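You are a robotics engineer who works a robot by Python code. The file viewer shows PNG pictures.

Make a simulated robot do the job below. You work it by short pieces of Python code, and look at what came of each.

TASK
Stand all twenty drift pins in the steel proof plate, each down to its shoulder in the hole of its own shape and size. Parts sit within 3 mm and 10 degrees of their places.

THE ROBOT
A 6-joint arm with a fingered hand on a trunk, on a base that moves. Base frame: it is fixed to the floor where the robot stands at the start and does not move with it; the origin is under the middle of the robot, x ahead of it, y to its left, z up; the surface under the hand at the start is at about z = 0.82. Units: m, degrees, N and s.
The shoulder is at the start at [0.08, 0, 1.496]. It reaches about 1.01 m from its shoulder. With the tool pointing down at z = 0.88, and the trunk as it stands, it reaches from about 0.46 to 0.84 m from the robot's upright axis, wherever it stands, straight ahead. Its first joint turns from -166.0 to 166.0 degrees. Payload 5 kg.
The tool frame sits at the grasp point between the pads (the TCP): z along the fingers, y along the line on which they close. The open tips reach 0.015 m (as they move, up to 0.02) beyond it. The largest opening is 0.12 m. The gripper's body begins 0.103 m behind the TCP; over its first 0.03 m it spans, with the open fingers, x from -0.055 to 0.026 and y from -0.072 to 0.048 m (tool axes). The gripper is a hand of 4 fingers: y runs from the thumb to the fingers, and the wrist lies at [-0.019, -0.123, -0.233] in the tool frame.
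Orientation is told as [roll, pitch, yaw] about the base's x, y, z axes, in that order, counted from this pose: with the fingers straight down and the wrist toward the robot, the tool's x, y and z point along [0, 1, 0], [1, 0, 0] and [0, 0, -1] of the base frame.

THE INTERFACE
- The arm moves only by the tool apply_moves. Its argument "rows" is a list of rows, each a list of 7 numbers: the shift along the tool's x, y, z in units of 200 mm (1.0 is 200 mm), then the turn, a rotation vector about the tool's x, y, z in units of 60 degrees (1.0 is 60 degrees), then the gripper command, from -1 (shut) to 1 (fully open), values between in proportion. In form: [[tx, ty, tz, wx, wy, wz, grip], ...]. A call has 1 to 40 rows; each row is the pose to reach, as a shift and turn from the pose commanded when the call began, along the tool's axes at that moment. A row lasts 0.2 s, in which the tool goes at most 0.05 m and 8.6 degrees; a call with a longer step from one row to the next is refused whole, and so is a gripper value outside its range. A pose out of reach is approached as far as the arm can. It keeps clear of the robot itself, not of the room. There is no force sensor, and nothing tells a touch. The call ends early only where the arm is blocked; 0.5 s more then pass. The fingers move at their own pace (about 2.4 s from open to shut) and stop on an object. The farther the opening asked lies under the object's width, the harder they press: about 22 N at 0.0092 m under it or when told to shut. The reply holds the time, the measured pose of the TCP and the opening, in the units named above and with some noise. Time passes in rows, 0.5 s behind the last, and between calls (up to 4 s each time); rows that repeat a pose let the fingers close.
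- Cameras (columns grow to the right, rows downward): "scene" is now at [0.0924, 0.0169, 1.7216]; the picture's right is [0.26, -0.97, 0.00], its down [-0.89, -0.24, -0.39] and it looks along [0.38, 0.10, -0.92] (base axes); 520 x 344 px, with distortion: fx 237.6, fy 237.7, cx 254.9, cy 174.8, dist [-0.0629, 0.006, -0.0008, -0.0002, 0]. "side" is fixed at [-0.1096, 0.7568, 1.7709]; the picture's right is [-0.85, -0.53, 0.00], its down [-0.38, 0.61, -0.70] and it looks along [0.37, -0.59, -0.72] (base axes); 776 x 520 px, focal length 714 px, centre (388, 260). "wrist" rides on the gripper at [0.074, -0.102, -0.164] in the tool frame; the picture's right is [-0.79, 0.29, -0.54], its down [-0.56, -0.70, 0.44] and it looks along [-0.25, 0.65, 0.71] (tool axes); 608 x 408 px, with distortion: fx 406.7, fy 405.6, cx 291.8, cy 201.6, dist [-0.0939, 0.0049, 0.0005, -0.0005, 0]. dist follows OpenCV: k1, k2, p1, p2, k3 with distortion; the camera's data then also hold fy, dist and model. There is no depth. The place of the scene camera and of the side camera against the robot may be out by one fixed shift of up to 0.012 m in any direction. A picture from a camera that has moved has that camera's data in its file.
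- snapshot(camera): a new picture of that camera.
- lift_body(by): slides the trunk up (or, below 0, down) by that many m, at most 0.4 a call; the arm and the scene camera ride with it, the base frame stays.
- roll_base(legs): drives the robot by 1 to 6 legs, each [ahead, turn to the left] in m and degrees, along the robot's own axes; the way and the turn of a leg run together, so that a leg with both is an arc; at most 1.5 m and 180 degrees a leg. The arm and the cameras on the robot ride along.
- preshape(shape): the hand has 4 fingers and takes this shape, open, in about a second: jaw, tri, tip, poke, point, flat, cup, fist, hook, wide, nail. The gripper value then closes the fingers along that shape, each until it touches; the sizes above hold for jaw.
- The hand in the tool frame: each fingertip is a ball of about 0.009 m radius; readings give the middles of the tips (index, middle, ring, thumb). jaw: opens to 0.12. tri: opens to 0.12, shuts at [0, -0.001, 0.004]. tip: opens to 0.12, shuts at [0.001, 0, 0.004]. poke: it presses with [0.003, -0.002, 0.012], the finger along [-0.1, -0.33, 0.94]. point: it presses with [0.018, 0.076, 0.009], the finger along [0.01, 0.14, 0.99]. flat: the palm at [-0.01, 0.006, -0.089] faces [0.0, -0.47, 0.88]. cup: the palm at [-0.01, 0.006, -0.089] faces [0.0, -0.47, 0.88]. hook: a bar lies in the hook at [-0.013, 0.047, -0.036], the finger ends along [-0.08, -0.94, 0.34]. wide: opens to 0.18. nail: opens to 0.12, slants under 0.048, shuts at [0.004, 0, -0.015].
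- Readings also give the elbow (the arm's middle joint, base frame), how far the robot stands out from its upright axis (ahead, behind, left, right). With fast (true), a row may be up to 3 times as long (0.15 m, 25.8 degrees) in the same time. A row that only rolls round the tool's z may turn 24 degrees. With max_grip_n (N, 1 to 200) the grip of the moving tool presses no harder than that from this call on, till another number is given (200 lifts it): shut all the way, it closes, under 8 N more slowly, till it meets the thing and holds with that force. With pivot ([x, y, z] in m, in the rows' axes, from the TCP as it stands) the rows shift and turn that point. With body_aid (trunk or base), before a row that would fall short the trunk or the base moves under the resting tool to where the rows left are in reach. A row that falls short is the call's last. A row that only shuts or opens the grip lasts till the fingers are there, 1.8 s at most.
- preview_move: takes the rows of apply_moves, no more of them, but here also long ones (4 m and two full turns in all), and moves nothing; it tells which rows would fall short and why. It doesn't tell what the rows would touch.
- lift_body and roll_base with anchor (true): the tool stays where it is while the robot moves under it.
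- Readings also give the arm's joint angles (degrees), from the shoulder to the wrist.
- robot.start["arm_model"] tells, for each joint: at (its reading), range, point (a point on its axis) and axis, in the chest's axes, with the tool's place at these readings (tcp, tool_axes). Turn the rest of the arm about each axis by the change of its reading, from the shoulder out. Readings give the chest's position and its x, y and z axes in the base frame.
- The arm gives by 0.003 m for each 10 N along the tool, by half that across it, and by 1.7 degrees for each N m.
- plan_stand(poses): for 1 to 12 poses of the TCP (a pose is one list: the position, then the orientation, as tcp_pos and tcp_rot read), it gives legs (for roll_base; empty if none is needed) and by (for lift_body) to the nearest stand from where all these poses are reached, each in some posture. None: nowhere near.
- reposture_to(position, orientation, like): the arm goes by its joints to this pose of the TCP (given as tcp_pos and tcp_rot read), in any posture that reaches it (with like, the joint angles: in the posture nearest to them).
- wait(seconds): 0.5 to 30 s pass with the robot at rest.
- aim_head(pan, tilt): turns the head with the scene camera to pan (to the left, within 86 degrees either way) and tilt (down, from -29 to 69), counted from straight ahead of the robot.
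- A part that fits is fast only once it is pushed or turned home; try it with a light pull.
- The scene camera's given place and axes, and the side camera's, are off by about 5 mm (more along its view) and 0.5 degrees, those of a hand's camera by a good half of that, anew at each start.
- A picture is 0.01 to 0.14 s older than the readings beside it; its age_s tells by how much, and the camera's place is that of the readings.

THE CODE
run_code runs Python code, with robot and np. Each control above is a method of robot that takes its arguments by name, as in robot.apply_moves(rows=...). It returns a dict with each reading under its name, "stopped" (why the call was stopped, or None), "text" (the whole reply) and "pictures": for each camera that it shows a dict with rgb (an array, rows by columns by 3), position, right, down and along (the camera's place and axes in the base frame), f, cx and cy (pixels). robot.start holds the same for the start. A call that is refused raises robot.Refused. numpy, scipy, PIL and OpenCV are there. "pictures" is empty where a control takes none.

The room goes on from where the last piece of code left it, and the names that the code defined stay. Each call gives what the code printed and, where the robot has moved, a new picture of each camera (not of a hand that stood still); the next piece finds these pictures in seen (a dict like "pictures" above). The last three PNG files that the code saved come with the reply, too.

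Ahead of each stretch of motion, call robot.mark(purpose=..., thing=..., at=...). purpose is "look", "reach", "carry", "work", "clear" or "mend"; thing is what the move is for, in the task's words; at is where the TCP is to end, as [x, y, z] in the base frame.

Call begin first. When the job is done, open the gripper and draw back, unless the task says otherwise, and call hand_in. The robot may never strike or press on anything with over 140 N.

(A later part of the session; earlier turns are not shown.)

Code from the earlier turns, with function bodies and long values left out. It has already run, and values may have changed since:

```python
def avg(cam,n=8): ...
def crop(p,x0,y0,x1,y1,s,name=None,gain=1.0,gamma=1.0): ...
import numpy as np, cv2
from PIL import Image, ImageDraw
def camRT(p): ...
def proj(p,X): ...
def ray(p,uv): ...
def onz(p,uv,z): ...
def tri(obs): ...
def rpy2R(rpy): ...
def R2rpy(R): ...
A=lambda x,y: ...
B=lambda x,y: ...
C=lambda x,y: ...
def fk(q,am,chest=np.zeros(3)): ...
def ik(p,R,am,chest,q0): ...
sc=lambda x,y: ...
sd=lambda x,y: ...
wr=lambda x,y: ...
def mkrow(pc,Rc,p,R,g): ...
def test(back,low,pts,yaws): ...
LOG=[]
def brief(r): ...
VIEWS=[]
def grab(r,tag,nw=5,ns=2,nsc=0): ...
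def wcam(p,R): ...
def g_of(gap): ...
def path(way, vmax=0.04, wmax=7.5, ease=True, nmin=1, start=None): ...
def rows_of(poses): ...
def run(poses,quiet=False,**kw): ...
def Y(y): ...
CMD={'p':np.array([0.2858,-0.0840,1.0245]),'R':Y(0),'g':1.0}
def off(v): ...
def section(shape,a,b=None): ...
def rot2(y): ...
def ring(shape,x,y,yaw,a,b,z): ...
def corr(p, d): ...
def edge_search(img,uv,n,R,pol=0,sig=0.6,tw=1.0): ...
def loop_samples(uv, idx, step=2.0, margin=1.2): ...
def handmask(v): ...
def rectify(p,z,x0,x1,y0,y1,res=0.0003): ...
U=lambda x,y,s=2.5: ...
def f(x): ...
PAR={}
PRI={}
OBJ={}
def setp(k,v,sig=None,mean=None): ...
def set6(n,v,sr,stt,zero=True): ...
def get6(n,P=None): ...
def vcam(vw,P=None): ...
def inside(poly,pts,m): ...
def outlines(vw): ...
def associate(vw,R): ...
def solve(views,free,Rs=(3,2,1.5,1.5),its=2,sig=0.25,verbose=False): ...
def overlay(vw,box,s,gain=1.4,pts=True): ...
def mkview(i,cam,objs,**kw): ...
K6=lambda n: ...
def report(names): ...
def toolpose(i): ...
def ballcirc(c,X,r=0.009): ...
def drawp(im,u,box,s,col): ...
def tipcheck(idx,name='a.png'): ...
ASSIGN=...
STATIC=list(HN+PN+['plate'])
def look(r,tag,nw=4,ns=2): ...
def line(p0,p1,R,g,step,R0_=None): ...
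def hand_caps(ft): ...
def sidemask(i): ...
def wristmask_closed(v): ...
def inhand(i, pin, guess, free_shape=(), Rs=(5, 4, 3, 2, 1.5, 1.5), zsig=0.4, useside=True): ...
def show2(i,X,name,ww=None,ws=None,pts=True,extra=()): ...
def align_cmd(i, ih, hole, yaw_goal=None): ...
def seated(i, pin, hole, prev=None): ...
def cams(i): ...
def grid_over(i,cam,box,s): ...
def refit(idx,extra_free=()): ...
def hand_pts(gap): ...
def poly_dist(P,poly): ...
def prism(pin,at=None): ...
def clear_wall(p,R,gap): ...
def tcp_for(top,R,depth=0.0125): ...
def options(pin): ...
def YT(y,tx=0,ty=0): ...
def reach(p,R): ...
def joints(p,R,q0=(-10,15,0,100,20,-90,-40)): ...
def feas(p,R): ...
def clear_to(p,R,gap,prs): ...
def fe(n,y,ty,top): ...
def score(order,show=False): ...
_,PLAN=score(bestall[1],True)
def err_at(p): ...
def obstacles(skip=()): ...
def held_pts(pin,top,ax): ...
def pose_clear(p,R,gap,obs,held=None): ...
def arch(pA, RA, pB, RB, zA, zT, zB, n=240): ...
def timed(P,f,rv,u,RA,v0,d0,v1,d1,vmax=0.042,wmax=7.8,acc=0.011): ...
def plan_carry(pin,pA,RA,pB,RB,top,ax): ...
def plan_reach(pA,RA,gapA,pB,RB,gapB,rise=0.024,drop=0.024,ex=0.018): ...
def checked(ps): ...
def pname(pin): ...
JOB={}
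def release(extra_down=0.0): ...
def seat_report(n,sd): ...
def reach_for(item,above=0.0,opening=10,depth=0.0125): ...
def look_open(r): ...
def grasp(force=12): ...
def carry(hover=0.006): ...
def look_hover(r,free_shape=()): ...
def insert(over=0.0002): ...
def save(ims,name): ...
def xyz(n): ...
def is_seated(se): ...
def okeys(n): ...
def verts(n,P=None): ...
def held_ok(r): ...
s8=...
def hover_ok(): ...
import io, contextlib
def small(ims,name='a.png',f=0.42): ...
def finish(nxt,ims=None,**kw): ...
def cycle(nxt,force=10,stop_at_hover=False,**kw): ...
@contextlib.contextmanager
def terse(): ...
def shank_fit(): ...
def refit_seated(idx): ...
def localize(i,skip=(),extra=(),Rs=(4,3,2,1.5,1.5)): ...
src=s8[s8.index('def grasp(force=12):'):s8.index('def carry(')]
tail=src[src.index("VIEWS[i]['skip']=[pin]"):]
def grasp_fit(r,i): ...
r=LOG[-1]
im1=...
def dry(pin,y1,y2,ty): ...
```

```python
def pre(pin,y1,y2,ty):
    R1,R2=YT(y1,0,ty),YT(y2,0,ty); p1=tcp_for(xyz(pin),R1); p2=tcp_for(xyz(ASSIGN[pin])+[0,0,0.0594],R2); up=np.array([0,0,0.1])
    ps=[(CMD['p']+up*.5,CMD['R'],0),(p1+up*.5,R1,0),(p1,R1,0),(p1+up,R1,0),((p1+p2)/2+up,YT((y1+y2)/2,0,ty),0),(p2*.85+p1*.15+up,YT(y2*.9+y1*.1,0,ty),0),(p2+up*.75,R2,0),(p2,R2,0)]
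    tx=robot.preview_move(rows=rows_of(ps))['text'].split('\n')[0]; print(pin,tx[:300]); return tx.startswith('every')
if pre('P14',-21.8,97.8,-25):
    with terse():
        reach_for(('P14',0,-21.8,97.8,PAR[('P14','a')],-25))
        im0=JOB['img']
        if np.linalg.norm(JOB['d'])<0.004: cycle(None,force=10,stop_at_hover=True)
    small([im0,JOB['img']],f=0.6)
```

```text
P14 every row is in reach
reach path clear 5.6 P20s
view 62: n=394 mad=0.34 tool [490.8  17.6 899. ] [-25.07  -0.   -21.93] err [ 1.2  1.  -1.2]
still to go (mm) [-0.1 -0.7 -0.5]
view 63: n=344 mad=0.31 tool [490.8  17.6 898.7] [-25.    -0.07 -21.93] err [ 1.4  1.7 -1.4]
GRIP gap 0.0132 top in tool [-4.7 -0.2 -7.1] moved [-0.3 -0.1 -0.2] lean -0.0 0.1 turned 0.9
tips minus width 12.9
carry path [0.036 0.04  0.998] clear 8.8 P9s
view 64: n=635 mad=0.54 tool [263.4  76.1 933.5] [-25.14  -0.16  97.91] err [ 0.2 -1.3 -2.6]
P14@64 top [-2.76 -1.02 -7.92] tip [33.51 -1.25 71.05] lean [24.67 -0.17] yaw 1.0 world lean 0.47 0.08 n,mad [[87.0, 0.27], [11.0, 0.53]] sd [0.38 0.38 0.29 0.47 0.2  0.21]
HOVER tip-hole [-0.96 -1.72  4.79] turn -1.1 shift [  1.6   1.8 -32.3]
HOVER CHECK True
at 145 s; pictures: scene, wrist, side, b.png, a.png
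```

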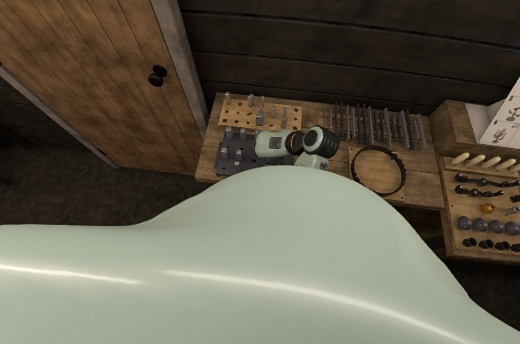

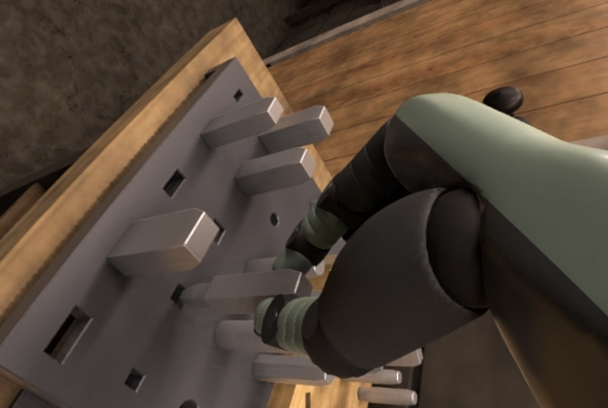

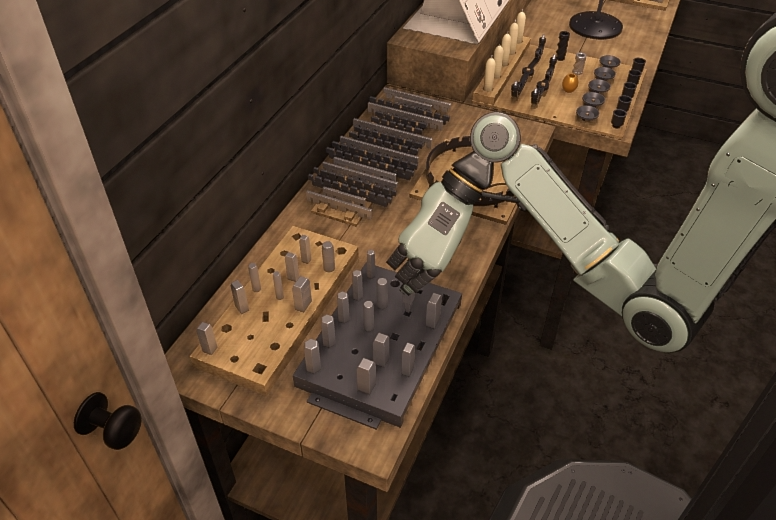

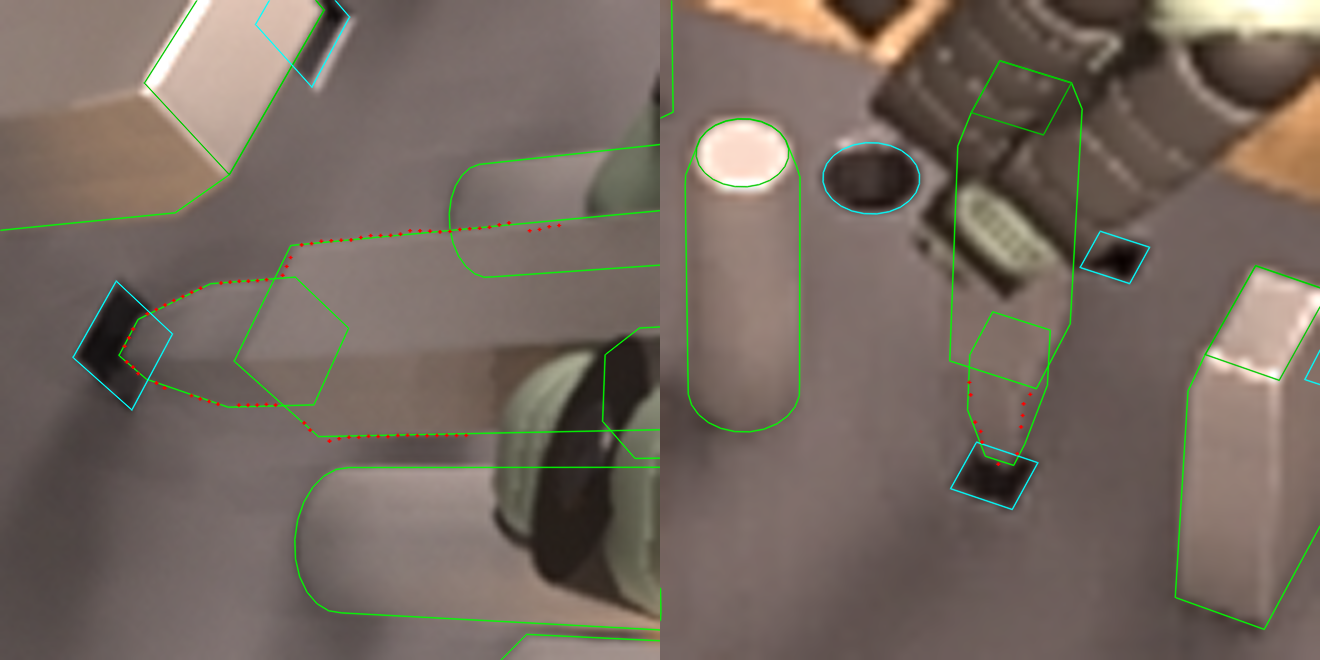

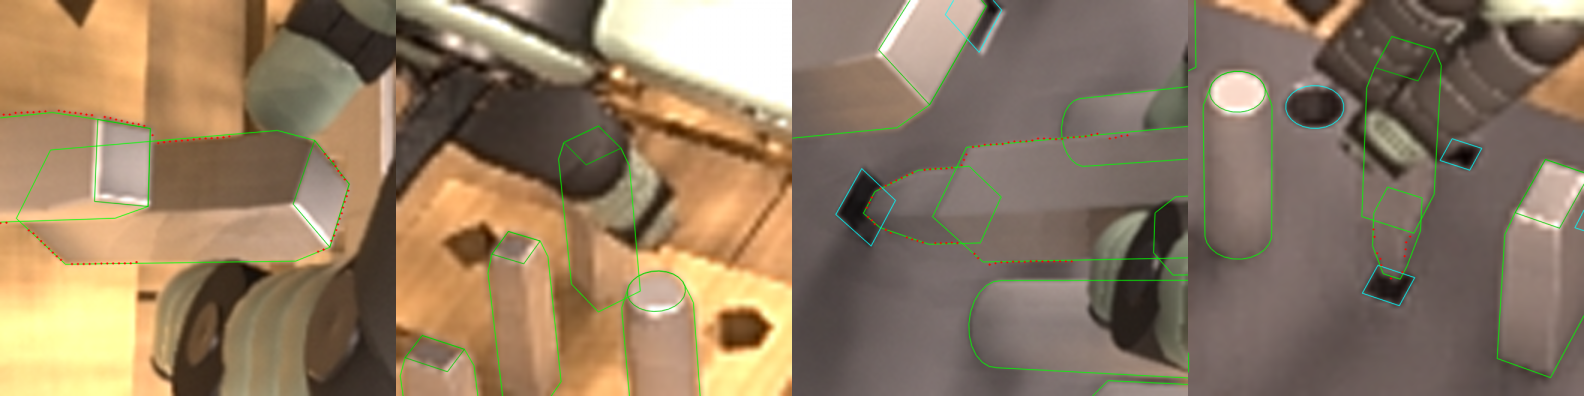

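```python
i=JOB['i']; ih=JOB['ih']; w,s=ih['views']; n=ih['n']
u=proj(vcam(s),xyz('H21')+[0,0,0.02]).astype(int); box=(u[0]-14,u[1]-16,u[0]+14,u[1]+14)
def stretch(c,box,sc,lo,hi):
    a=cv2.resize(c['rgb'][box[1]:box[3],box[0]:box[2]].astype(np.float32),None,fx=sc,fy=sc,interpolation=cv2.INTER_CUBIC); return np.clip((a-lo)/(hi-lo)*255,0,255).astype(np.uint8)
a=stretch(s['cam'],box,16,50,115); b=a.copy()
for n_,uv,idx,pin_ in outlines(s):
    if n_==n: drawp(b,uv[idx],np.array(box),16,(0,255,0))
c1=crop(VIEWS[63]['wrist'],250,240,330,320,6,None,1.8); c2=overlay(w,(250,240,330,320),6,1.8)
Image.fromarray(np.hstack([a,b,c1,c2])).save('a.png'); print(VIEWS[63]['read']['fingertips'],VIEWS[64]['read']['fingertips'])
```

```text
[[0.0031, 0.0128, 0.0039], [-0.0105, -0.0041, -0.0618], [-0.0329, -0.0081, -0.0715], [0.0007, -0.0154, 0.0029]] [[0.0034, 0.0137, 0.0047], [-0.0107, -0.0031, -0.0704], [-0.0324, -0.0048, -0.0768], [0.0007, -0.0161, 0.0049]]
at 145 s; pictures: a.png
```

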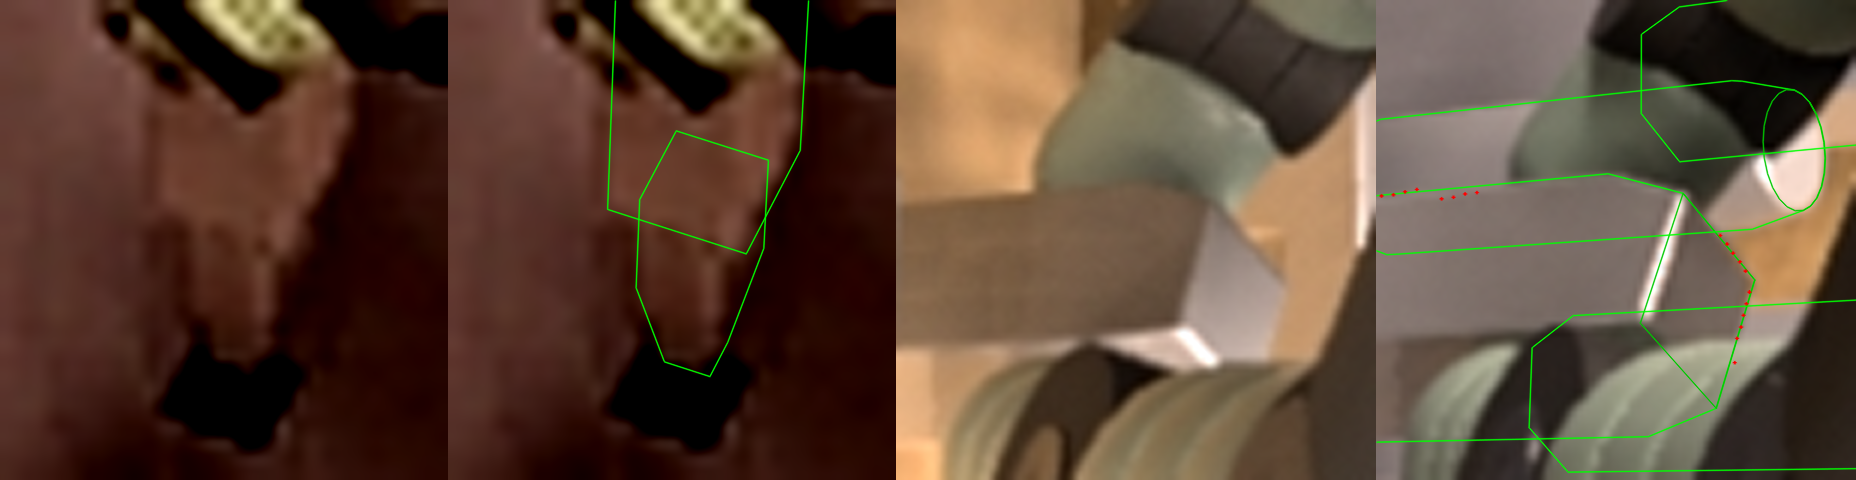

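```python
with terse(): finish(PLAN[11])
```

```text
view 65: n=507 mad=0.57 tool [263.5  78.5 902.4] [-24.59  -0.01  96.76] err [-1.4 -0.7 -1.1]
P14#65 shoulder-hole [-0.21  0.04  2.04] lean 1.38 -0.29 dyaw -1.6 top in tool [-2.96 -1.27 -8.68] sd z 0.58
slide in the grip (mm) [-0.2 -0.2 -0.8]
NOT SEATED
at 147 s; pictures: scene, wrist, side, a.png
```

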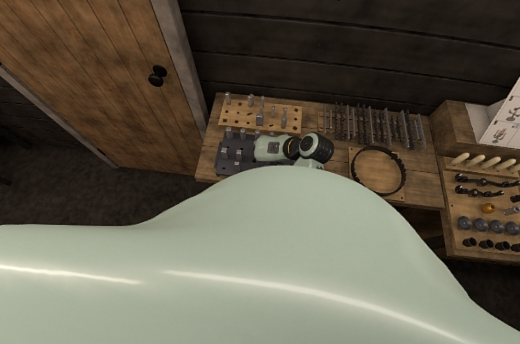

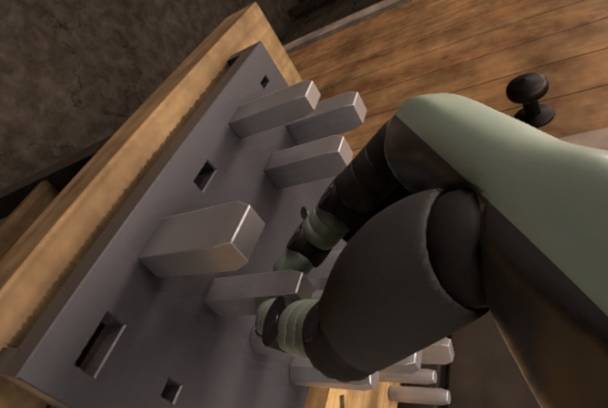

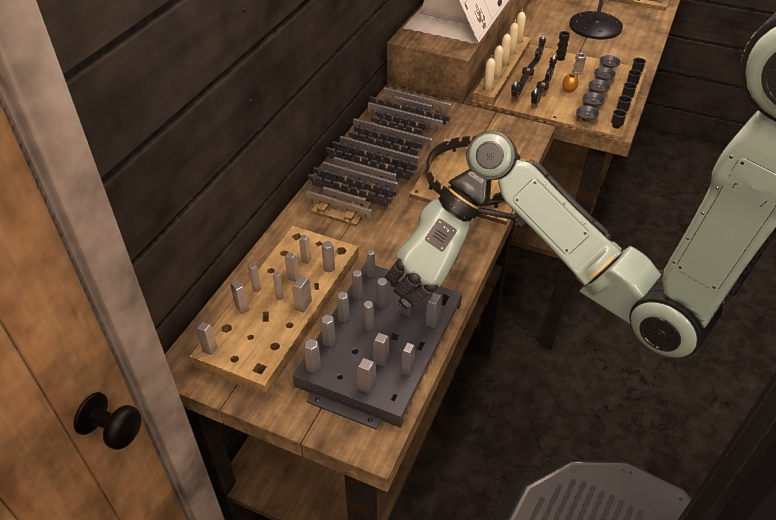

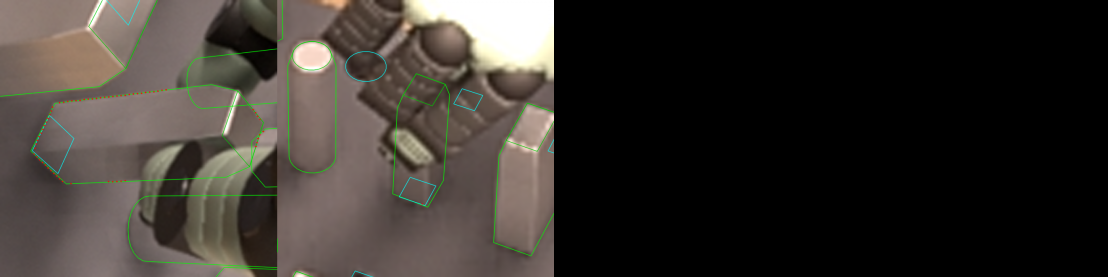

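```python
def seat_z(pin):
    n=pin+'s'; return PAR[(n,'z')]-PAR['L']-PAR['zs']
with terse():
    release(0.0018); ims=[JOB['img']]
    if abs(seat_z('P14'))<1.2: reach_for(PLAN[11]); ims.append(JOB['img'])
small(ims)
```

```text
view 66: n=565 mad=0.79 tool [264.   78.9 900. ] [-24.61  -0.01  96.87] err [-0.9 -0.3 -1.7]
SEAT P14s H21 shoulder-hole [ 0.64  0.81 -0.07] lean 0.38 0.48 dyaw -1.7 sd z 0.32
reach path clear 7.8 P14s
view 67: n=401 mad=0.24 tool [472.  158.4 899.3] [-0.09  0.02 53.02] err [ 0.9 -0.1 -0.7]
still to go (mm) [-0.3  0.6 -0.9]
at 152 s; pictures: scene, wrist, side, a.png
```

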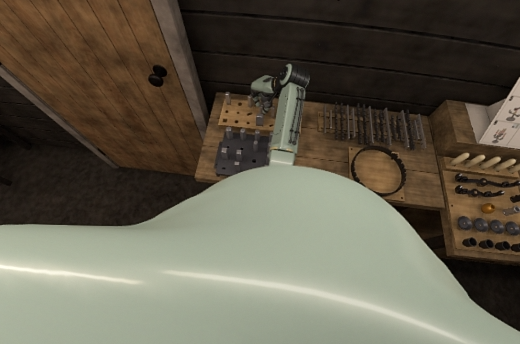

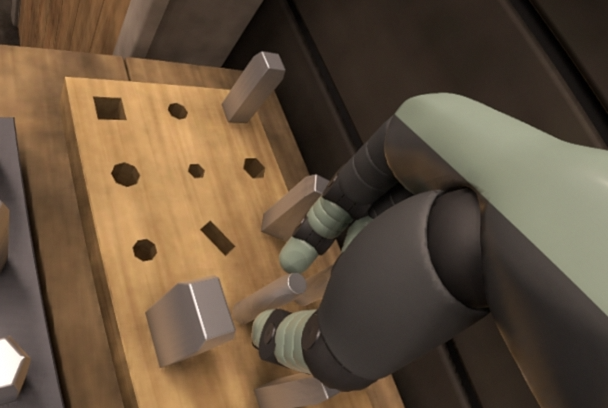

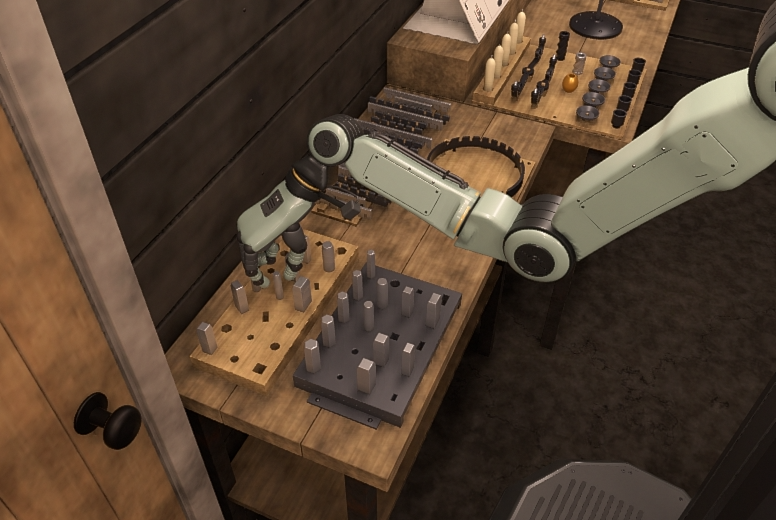

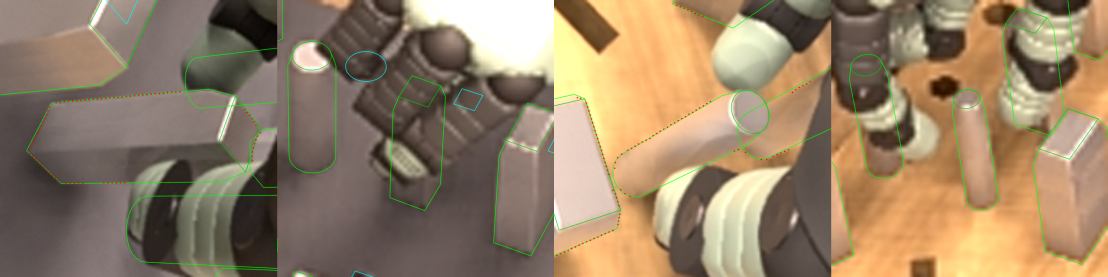

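```python
with contextlib.redirect_stdout(io.StringIO()): refit_seated([33,35,36,38,40,43,45,48,50,53,55,59,61,62,64,66,67])
print([(n,round(seat_z(n[:-1]),1)) for n in STATIC if n.endswith('s')])
with terse(): cycle(PLAN[12],force=8)
```

```text
[('P16s', np.float64(0.2)), ('P8s', np.float64(-0.0)), ('P9s', np.float64(-0.1)), ('P6s', np.float64(-0.4)), ('P5s', np.float64(-0.0)), ('P2s', np.float64(-0.3)), ('P18s', np.float64(-0.2)), ('P7s', np.float64(-0.2)), ('P15s', np.float64(-0.1)), ('P10s', np.float64(-0.2)), ('P20s', np.float64(-0.3)), ('P14s', np.float64(0.6))]
view 68: n=373 mad=0.22 tool [471.5 159.2 899.2] [-0.12  0.   53.02] err [ 0.7  0.1 -0.8]
GRIP gap 0.0078 top in tool [ 0.7 -0.2 -8.2] moved [ 0.  -0.2 -0. ] lean -0.6 -0.3 turned 0.0
tips minus width 13.6
carry path [0.036 0.025 0.993] clear 8.1 P17
view 69: n=187 mad=0.41 tool [289.9 244.  936. ] [-0.05 -0.02 53.09] err [ 0.2 -0.1 -0.3]
P11@69 top [ 1.17 -0.29 -8.68] tip [ 0.76 -2.89 78.18] lean [-0.27 -1.72] yaw -53.0 world lean -0.76 -1.55 n,mad [[57.0, 0.15], [42.0, 0.24]] sd [0.19 0.13 0.21 0.01 0.14 0.14]
HOVER tip-hole [-0.42 -1.96  7.7 ] turn 0 shift [ -0.6  -0.2 -35.2]
view 70: n=215 mad=0.36 tool [289.3 244.3 900.9] [ 0.15 -1.81 53.12] err [ 0.2  0.3 -0.1]
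P11#70 shoulder-hole [0.99 0.87 1.45] lean 2.19 0.38 dyaw -0.0 top in tool [  2.19  -0.95 -10.09] sd z 0.32
slide in the grip (mm) [ 1.  -0.7 -1.4]
NOT SEATED
at 158 s; pictures: scene, wrist, side, a.png
```

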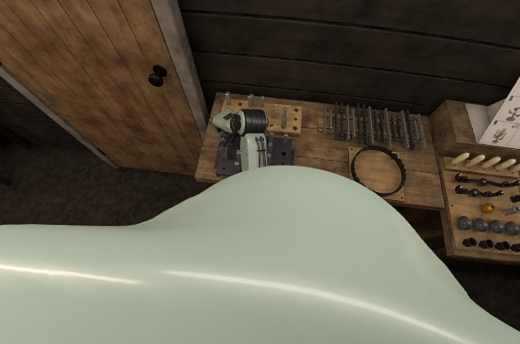

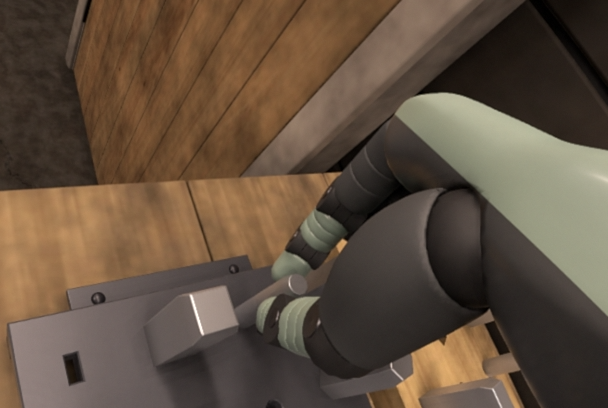

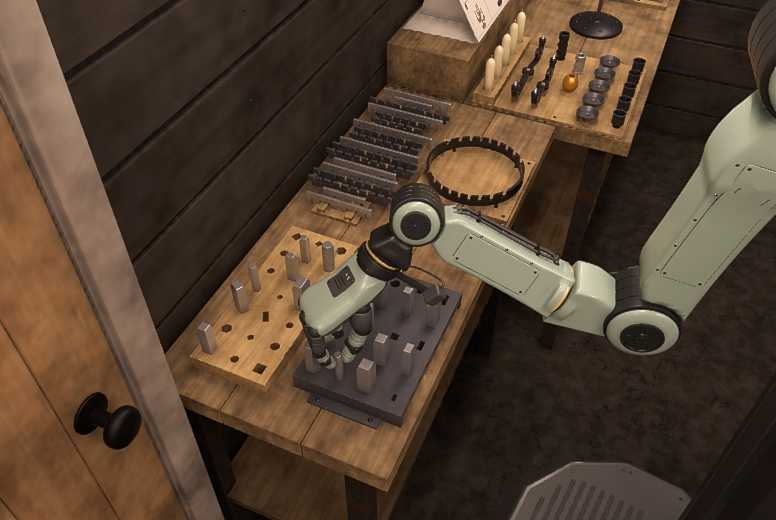

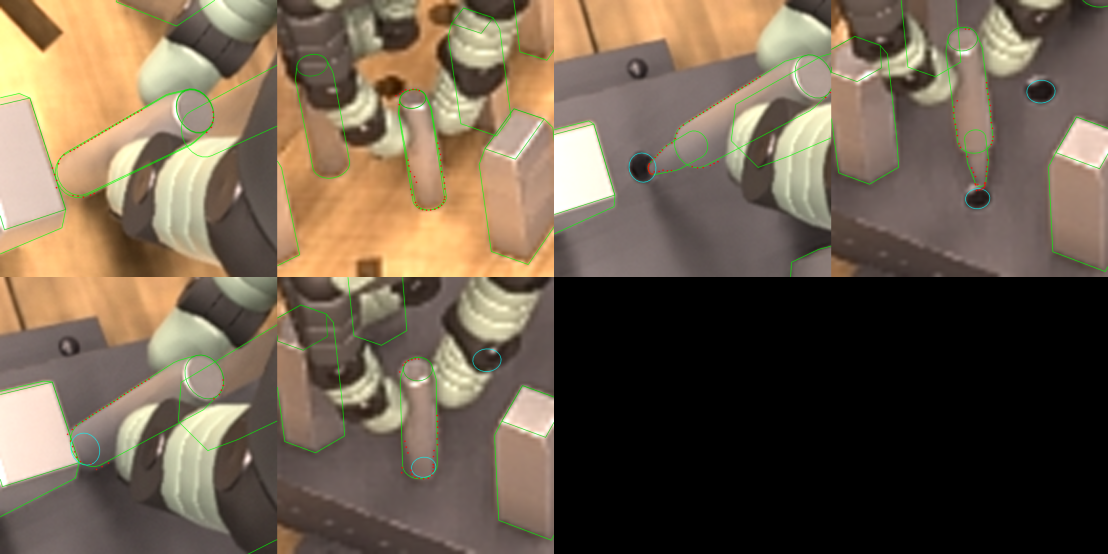

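```python
with terse():
    release(0.0005); ims=[JOB['img']]
    if abs(seat_z('P11'))<1.3: reach_for(PLAN[12]); ims.append(JOB['img'])
small(ims)
```

```text
view 71: n=210 mad=0.36 tool [289.4 244.4 899.4] [ 0.16 -1.75 53.11] err [ 0.3  0.4 -1.1]
SEAT P11s H14 shoulder-hole [-0.18  0.33  0.25] lean 0.25 -0.03 dyaw -0.0 sd z 0.22
reach path clear 9.7 P11s
view 72: n=232 mad=0.20 tool [511.2 213.1 897.9] [ 0.28 -0.19 66.47] err [ 0.8  0.3 -1.9]
still to go (mm) [-0.1  0.1  0.5]
at 163 s; pictures: scene, wrist, side, a.png
```

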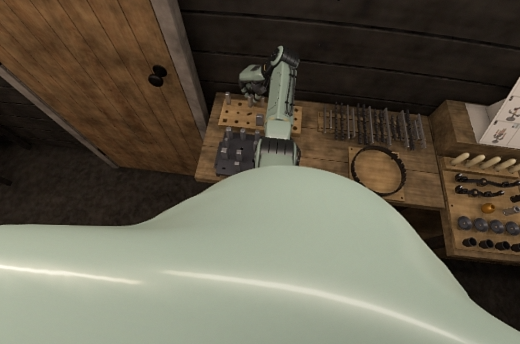

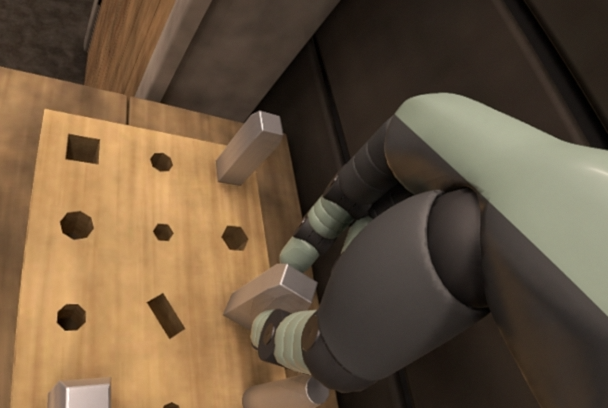

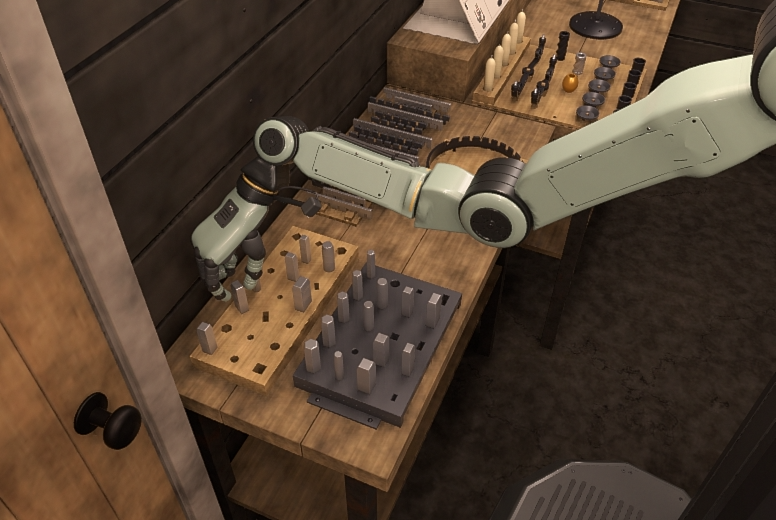

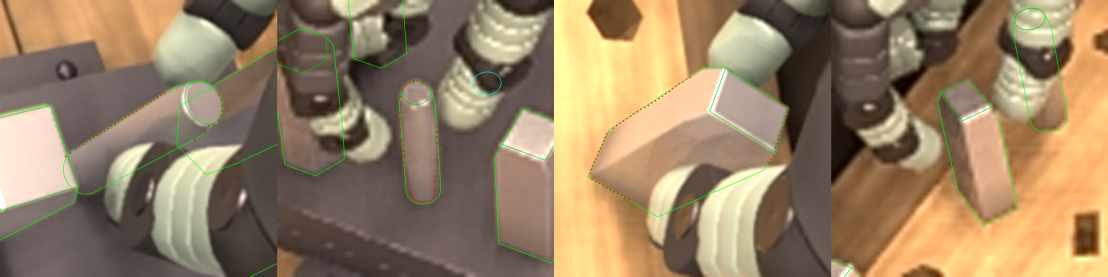

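```python
def finish(nxt,ims=None,**kw):
    ims=ims or []; pin=JOB['pin']
    try:
        se=insert(over=0.0007); d=se['d']*1e3
        if d[2]<2.6 and np.linalg.norm(d[:2])<1.7:
            release((d[2]-0.7)*1e-3 if d[2]>1.6 else 0); ims.append(JOB['img'])
            if abs(seat_z(pin))>1.3: print('CHECK SEAT')
            elif nxt is not None: reach_for(nxt,**kw); ims.append(JOB['img'])
        else: ims.append(JOB['img']); print('NOT SEATED')
    finally: small(ims)
with terse(): cycle(PLAN[13],force=12)
```

```text
view 73: n=177 mad=0.19 tool [511.1 213.4 897.8] [ 0.22 -0.23 66.44] err [ 0.7  0.6 -2. ]
GRIP gap 0.0118 top in tool [ 1.2 -0.3 -9.5] moved [-0. -0. -0.] lean -0.4 -0.3 turned 1.7
tips minus width 13.1
carry path [0.07  0.004 1.002] clear 9.8 wall
view 74: n=789 mad=0.25 tool [212.8 122.7 933.4] [-0.11  0.07  7.82] err [-0.  -0.9 -1.6]
P3@74 top [ 2.47 -1.76 -9.8 ] tip [ 1.09 -1.73 77.09] lean [-0.91  0.02] yaw 2.9 world lean 0.08 -1.02 n,mad [[66.0, 0.21], [29.0, 0.45]] sd [0.28 0.15 0.32 0.42 0.14 0.13]
HOVER tip-hole [-0.49 -0.77  6.14] turn -2.9 shift [  0.5  -0.7 -33.7]
view 75: n=859 mad=0.25 tool [212.8 122.8 900.7] [ 1.03 -0.24  4.8 ] err [-0.5 -0.1  0. ]
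P3#75 shoulder-hole [0.15 0.18 1.31] lean 0.27 -0.47 dyaw -1.2 top in tool [  2.34  -1.32 -10.12] sd z 0.41
slide in the grip (mm) [-0.1  0.4 -0.3]
view 76: n=860 mad=0.27 tool [212.5 122.8 899.4] [ 1.01 -0.22  4.79] err [-0.8 -0.1 -1.2]
SEAT P3s H32 shoulder-hole [-0.25  0.19  0.84] lean 0.34 -0.29 dyaw -1.4 sd z 0.34
reach path clear 8.6 P3s
view 77: n=283 mad=0.20 tool [425.  152.4 898.3] [0.19 0.09 7.95] err [ 0.1  0.4 -1.5]
still to go (mm) [ 0.5 -0.2  0. ]
at 174 s; pictures: scene, wrist, side, a.png
```

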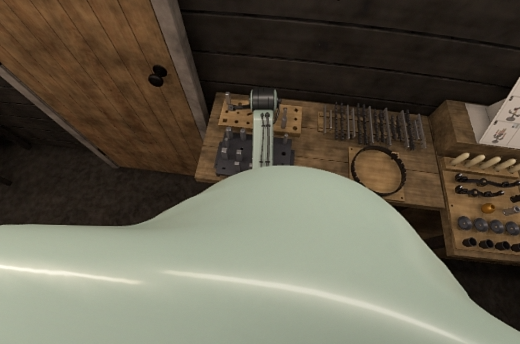

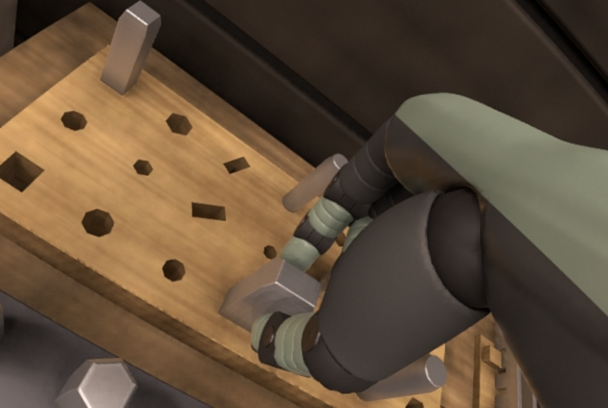

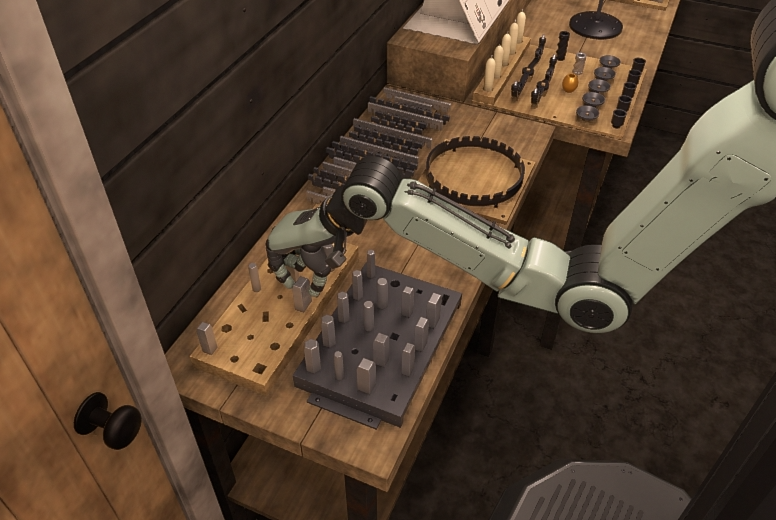

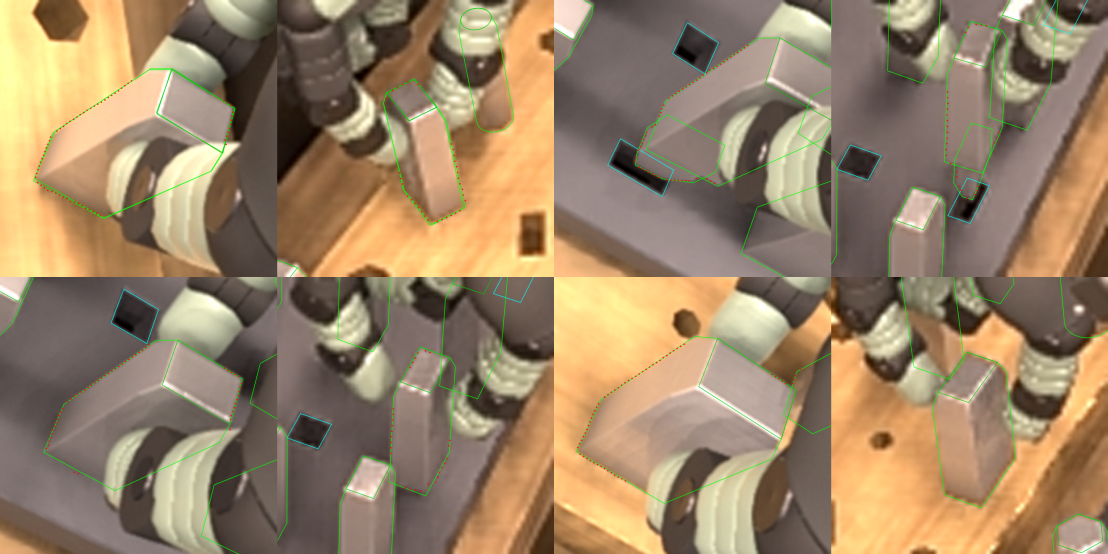

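```python
lib3b=open('lib8.py').read()
_align0=align_cmd
def align_cmd(i,ih,hole,yaw_goal=None):
    n=ih['n']; sh=OBJ[n]['shape']
    if sh=='round': return _align0(i,ih,hole)
    y0=PAR[(n,'yaw')]; per={'hex':60,'sq':90,'rect':180}[sh]; dy=(PAR[(hole,'yaw')]-y0+per/2)%per-per/2
    PAR[(n,'yaw')]=y0+np.clip(dy*0.5,-1.3,1.3)
    try: return _align0(i,ih,hole)
    finally: PAR[(n,'yaw')]=y0
item12=('P12',0,7.7,97.8,PAR[('P12','b')],-10)
assert pre('P12',7.7,97.8,-10)
with terse(): cycle(item12,force=14)
```

```text
P12 every row is in reach
view 78: n=225 mad=0.18 tool [424.9 152.4 898. ] [0.23 0.05 7.92] err [ 0.   0.3 -1.7]
GRIP gap 0.0126 top in tool [ 1.1 -0.1 -9.3] moved [-0.6 -0.   0. ] lean 0.1 0.3 turned 0.5
tips minus width 13.7
carry path [0.036 0.04  1.008] clear 11.2 P16s
view 79: n=1106 mad=0.28 tool [224.6  15.6 933.7] [0.2  0.1  7.96] err [-1.3 -0.7 -1.8]
P17@79 top [ 1.06  0.36 -8.91] tip [-0.11 -1.95 77.95] lean [-0.77 -1.53] yaw 1.0 world lean -1.53 -0.79 n,mad [[68.0, 0.27], [31.0, 0.14]] sd [0.21 0.13 0.26 0.38 0.12 0.14]
HOVER tip-hole [-3.52 -1.29  5.61] turn -0.6 shift [  1.4   0.2 -33.1]
view 80: n=1068 mad=0.29 tool [227.5  15.7 900.9] [ 0.44 -1.54  7.1 ] err [ 0.1 -0.9 -0.8]
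P17#80 shoulder-hole [ 0.84 -0.1   0.25] lean -0.71 -0.47 dyaw -0.6 top in tool [ 1.55  0.53 -8.85] sd z 0.34
slide in the grip (mm) [0.5 0.2 0.1]
view 81: n=1057 mad=0.29 tool [227.4  15.8 900.8] [ 0.44 -1.56  7.1 ] err [ 0.1 -0.8 -0.9]
SEAT P17s H30 shoulder-hole [-0.17  0.04  0.11] lean -0.32 -0.12 dyaw -0.0 sd z 0.27
reach path clear 8.8 P17s
view 82: n=196 mad=0.16 tool [475.8 112.  898.5] [-9.89  0.23  7.71] err [-1.   0.9 -1.4]
still to go (mm) [ 1.7 -0.6 -0.1]
at 185 s; pictures: scene, wrist, side, a.png
```

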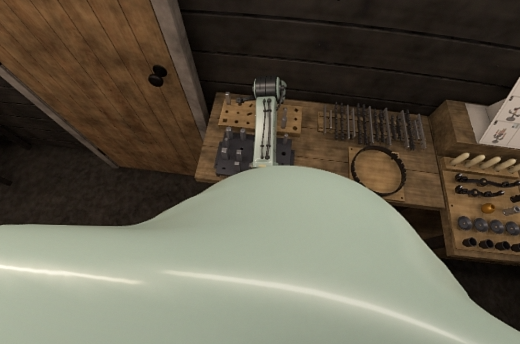

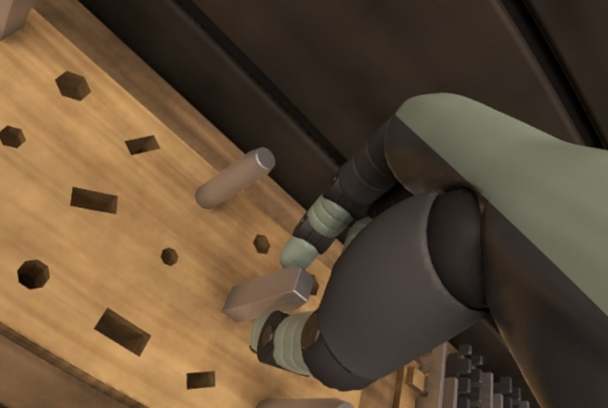

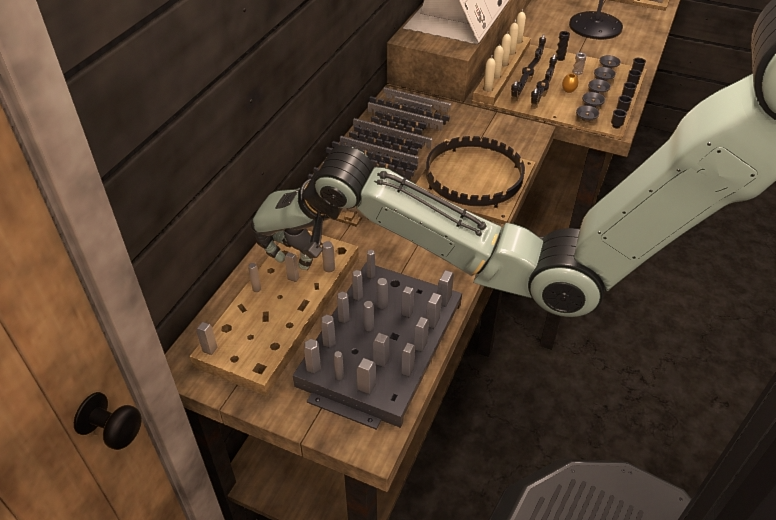

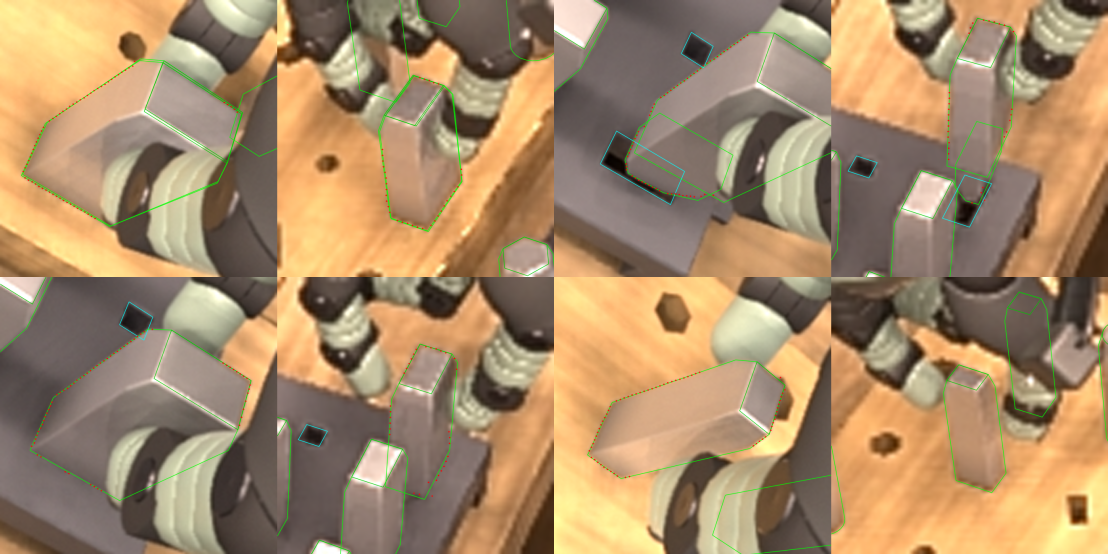

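```python
with terse(): cycle(None,force=9,stop_at_hover=True)
```

```text
view 83: n=126 mad=0.18 tool [477.8 111.  899. ] [-9.88  0.16  7.62] err [-0.6  0.6 -1. ]
GRIP gap 0.0122 top in tool [-1.1  2.1 -8.5] moved [ 2.6 -0.3  0.2] lean -2.6 -0.1 turned 1.3
tips minus width 12.4
carry path [0.036 0.04  0.998] clear 9.2 P15s
view 84: n=96 mad=0.36 tool [197.9 234.1 933.5] [-9.91  0.07 97.84] err [ 0.8  0.7 -2.2]
P12@84 top [ 0.16  0.76 -9.48] tip [15.17 -1.54 76.08] lean [ 9.95 -1.54] yaw 91.0 world lean 0.18 -1.57 n,mad [[66.0, 0.18], [12.0, 0.35]] sd [0.2  0.37 0.3  0.46 0.13 0.27]
HOVER tip-hole [-0.42  0.69  5.8 ] turn -0.5 shift [  0.7  -2.8 -33.3]
HOVER CHECK True
at 191 s; pictures: scene, wrist, side, b.png
```

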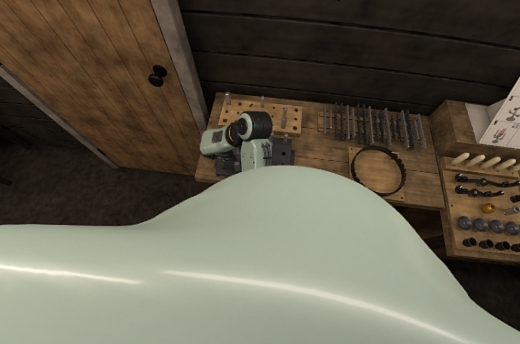

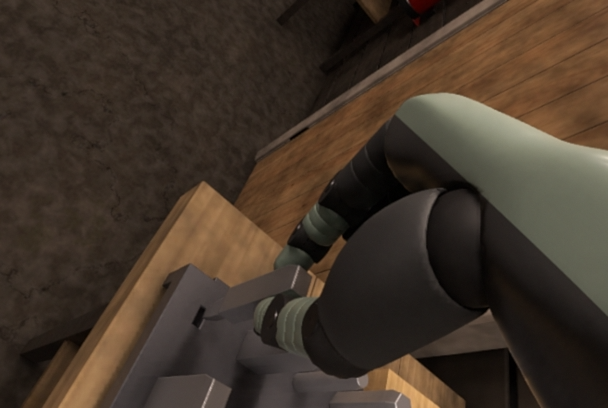

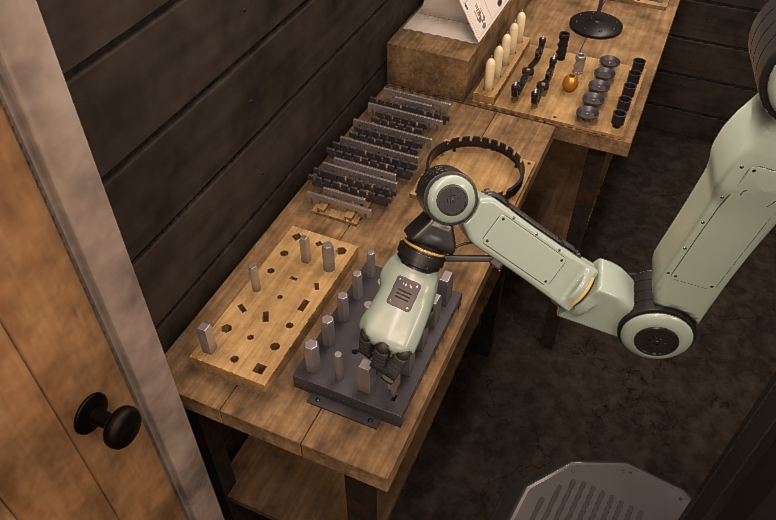

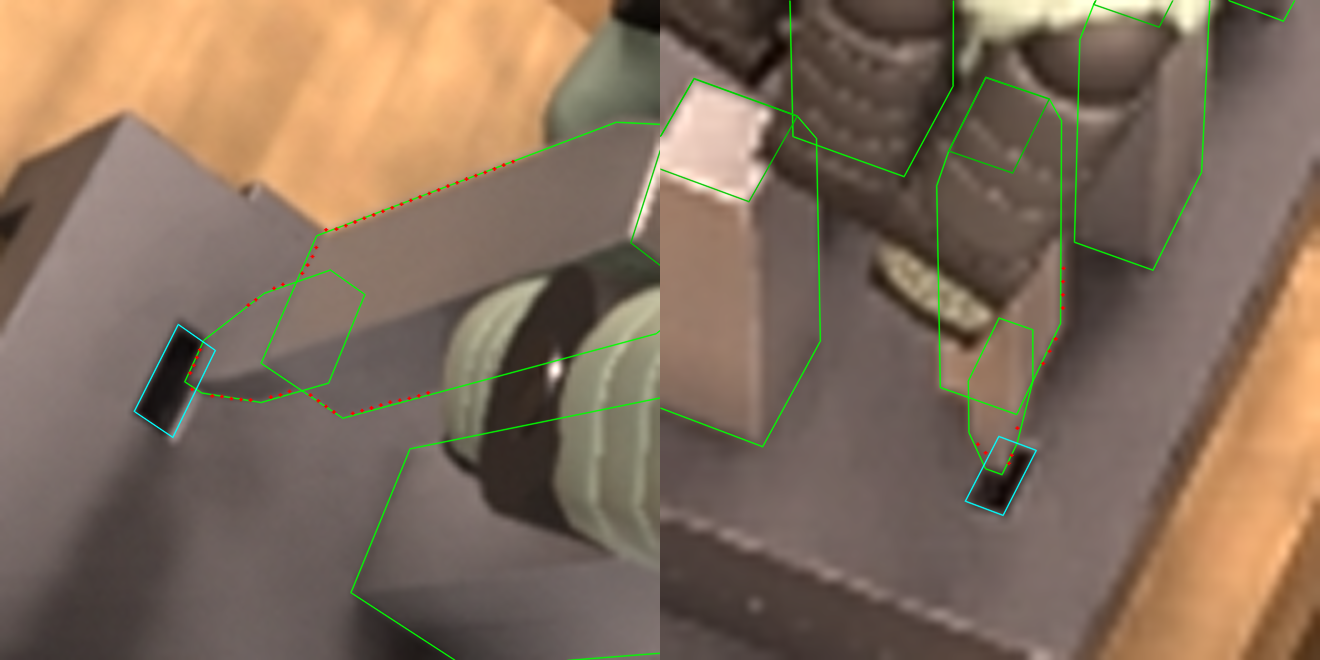

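```python
def approach(h=0.0015):
    pin=JOB['pin']; hole=ASSIGN[pin]; ih=JOB['ih']; pg,Rg,dy=align_cmd(JOB['i'],ih,hole); H=PAR['Ls']*1e-3+h; h0=CMD['p'][2]-pg[2]
    r=run([(pg+[0,0,(h0+H)/2],Rg,-1.0),(pg+[0,0,H],Rg,-1.0)])
    ax=ih['tip']-ih['top']; JOB.update(top=ih['top'],ax=ax/np.linalg.norm(ax)); look_hover(r)
with terse(): approach()
small([JOB['img']],f=0.6)
```

```text
view 85: n=99 mad=0.30 tool [198.1 230.1 929.7] [-10.21  -1.56  97.22] err [ 0.3 -0.5 -1.7]
P12@85 top [ 0.3   0.41 -9.74] tip [15.1  -1.26 75.87] lean [ 9.81 -1.12] yaw 91.2 world lean 0.34 0.5 n,mad [[66.0, 0.23], [12.0, 0.15]] sd [0.2  0.4  0.3  0.46 0.13 0.3 ]
HOVER tip-hole [-0.12 -0.83  2.2 ] turn -0.3 shift [  0.6   1.5 -29.7]
at 192 s; pictures: scene, wrist, side, a.png
```

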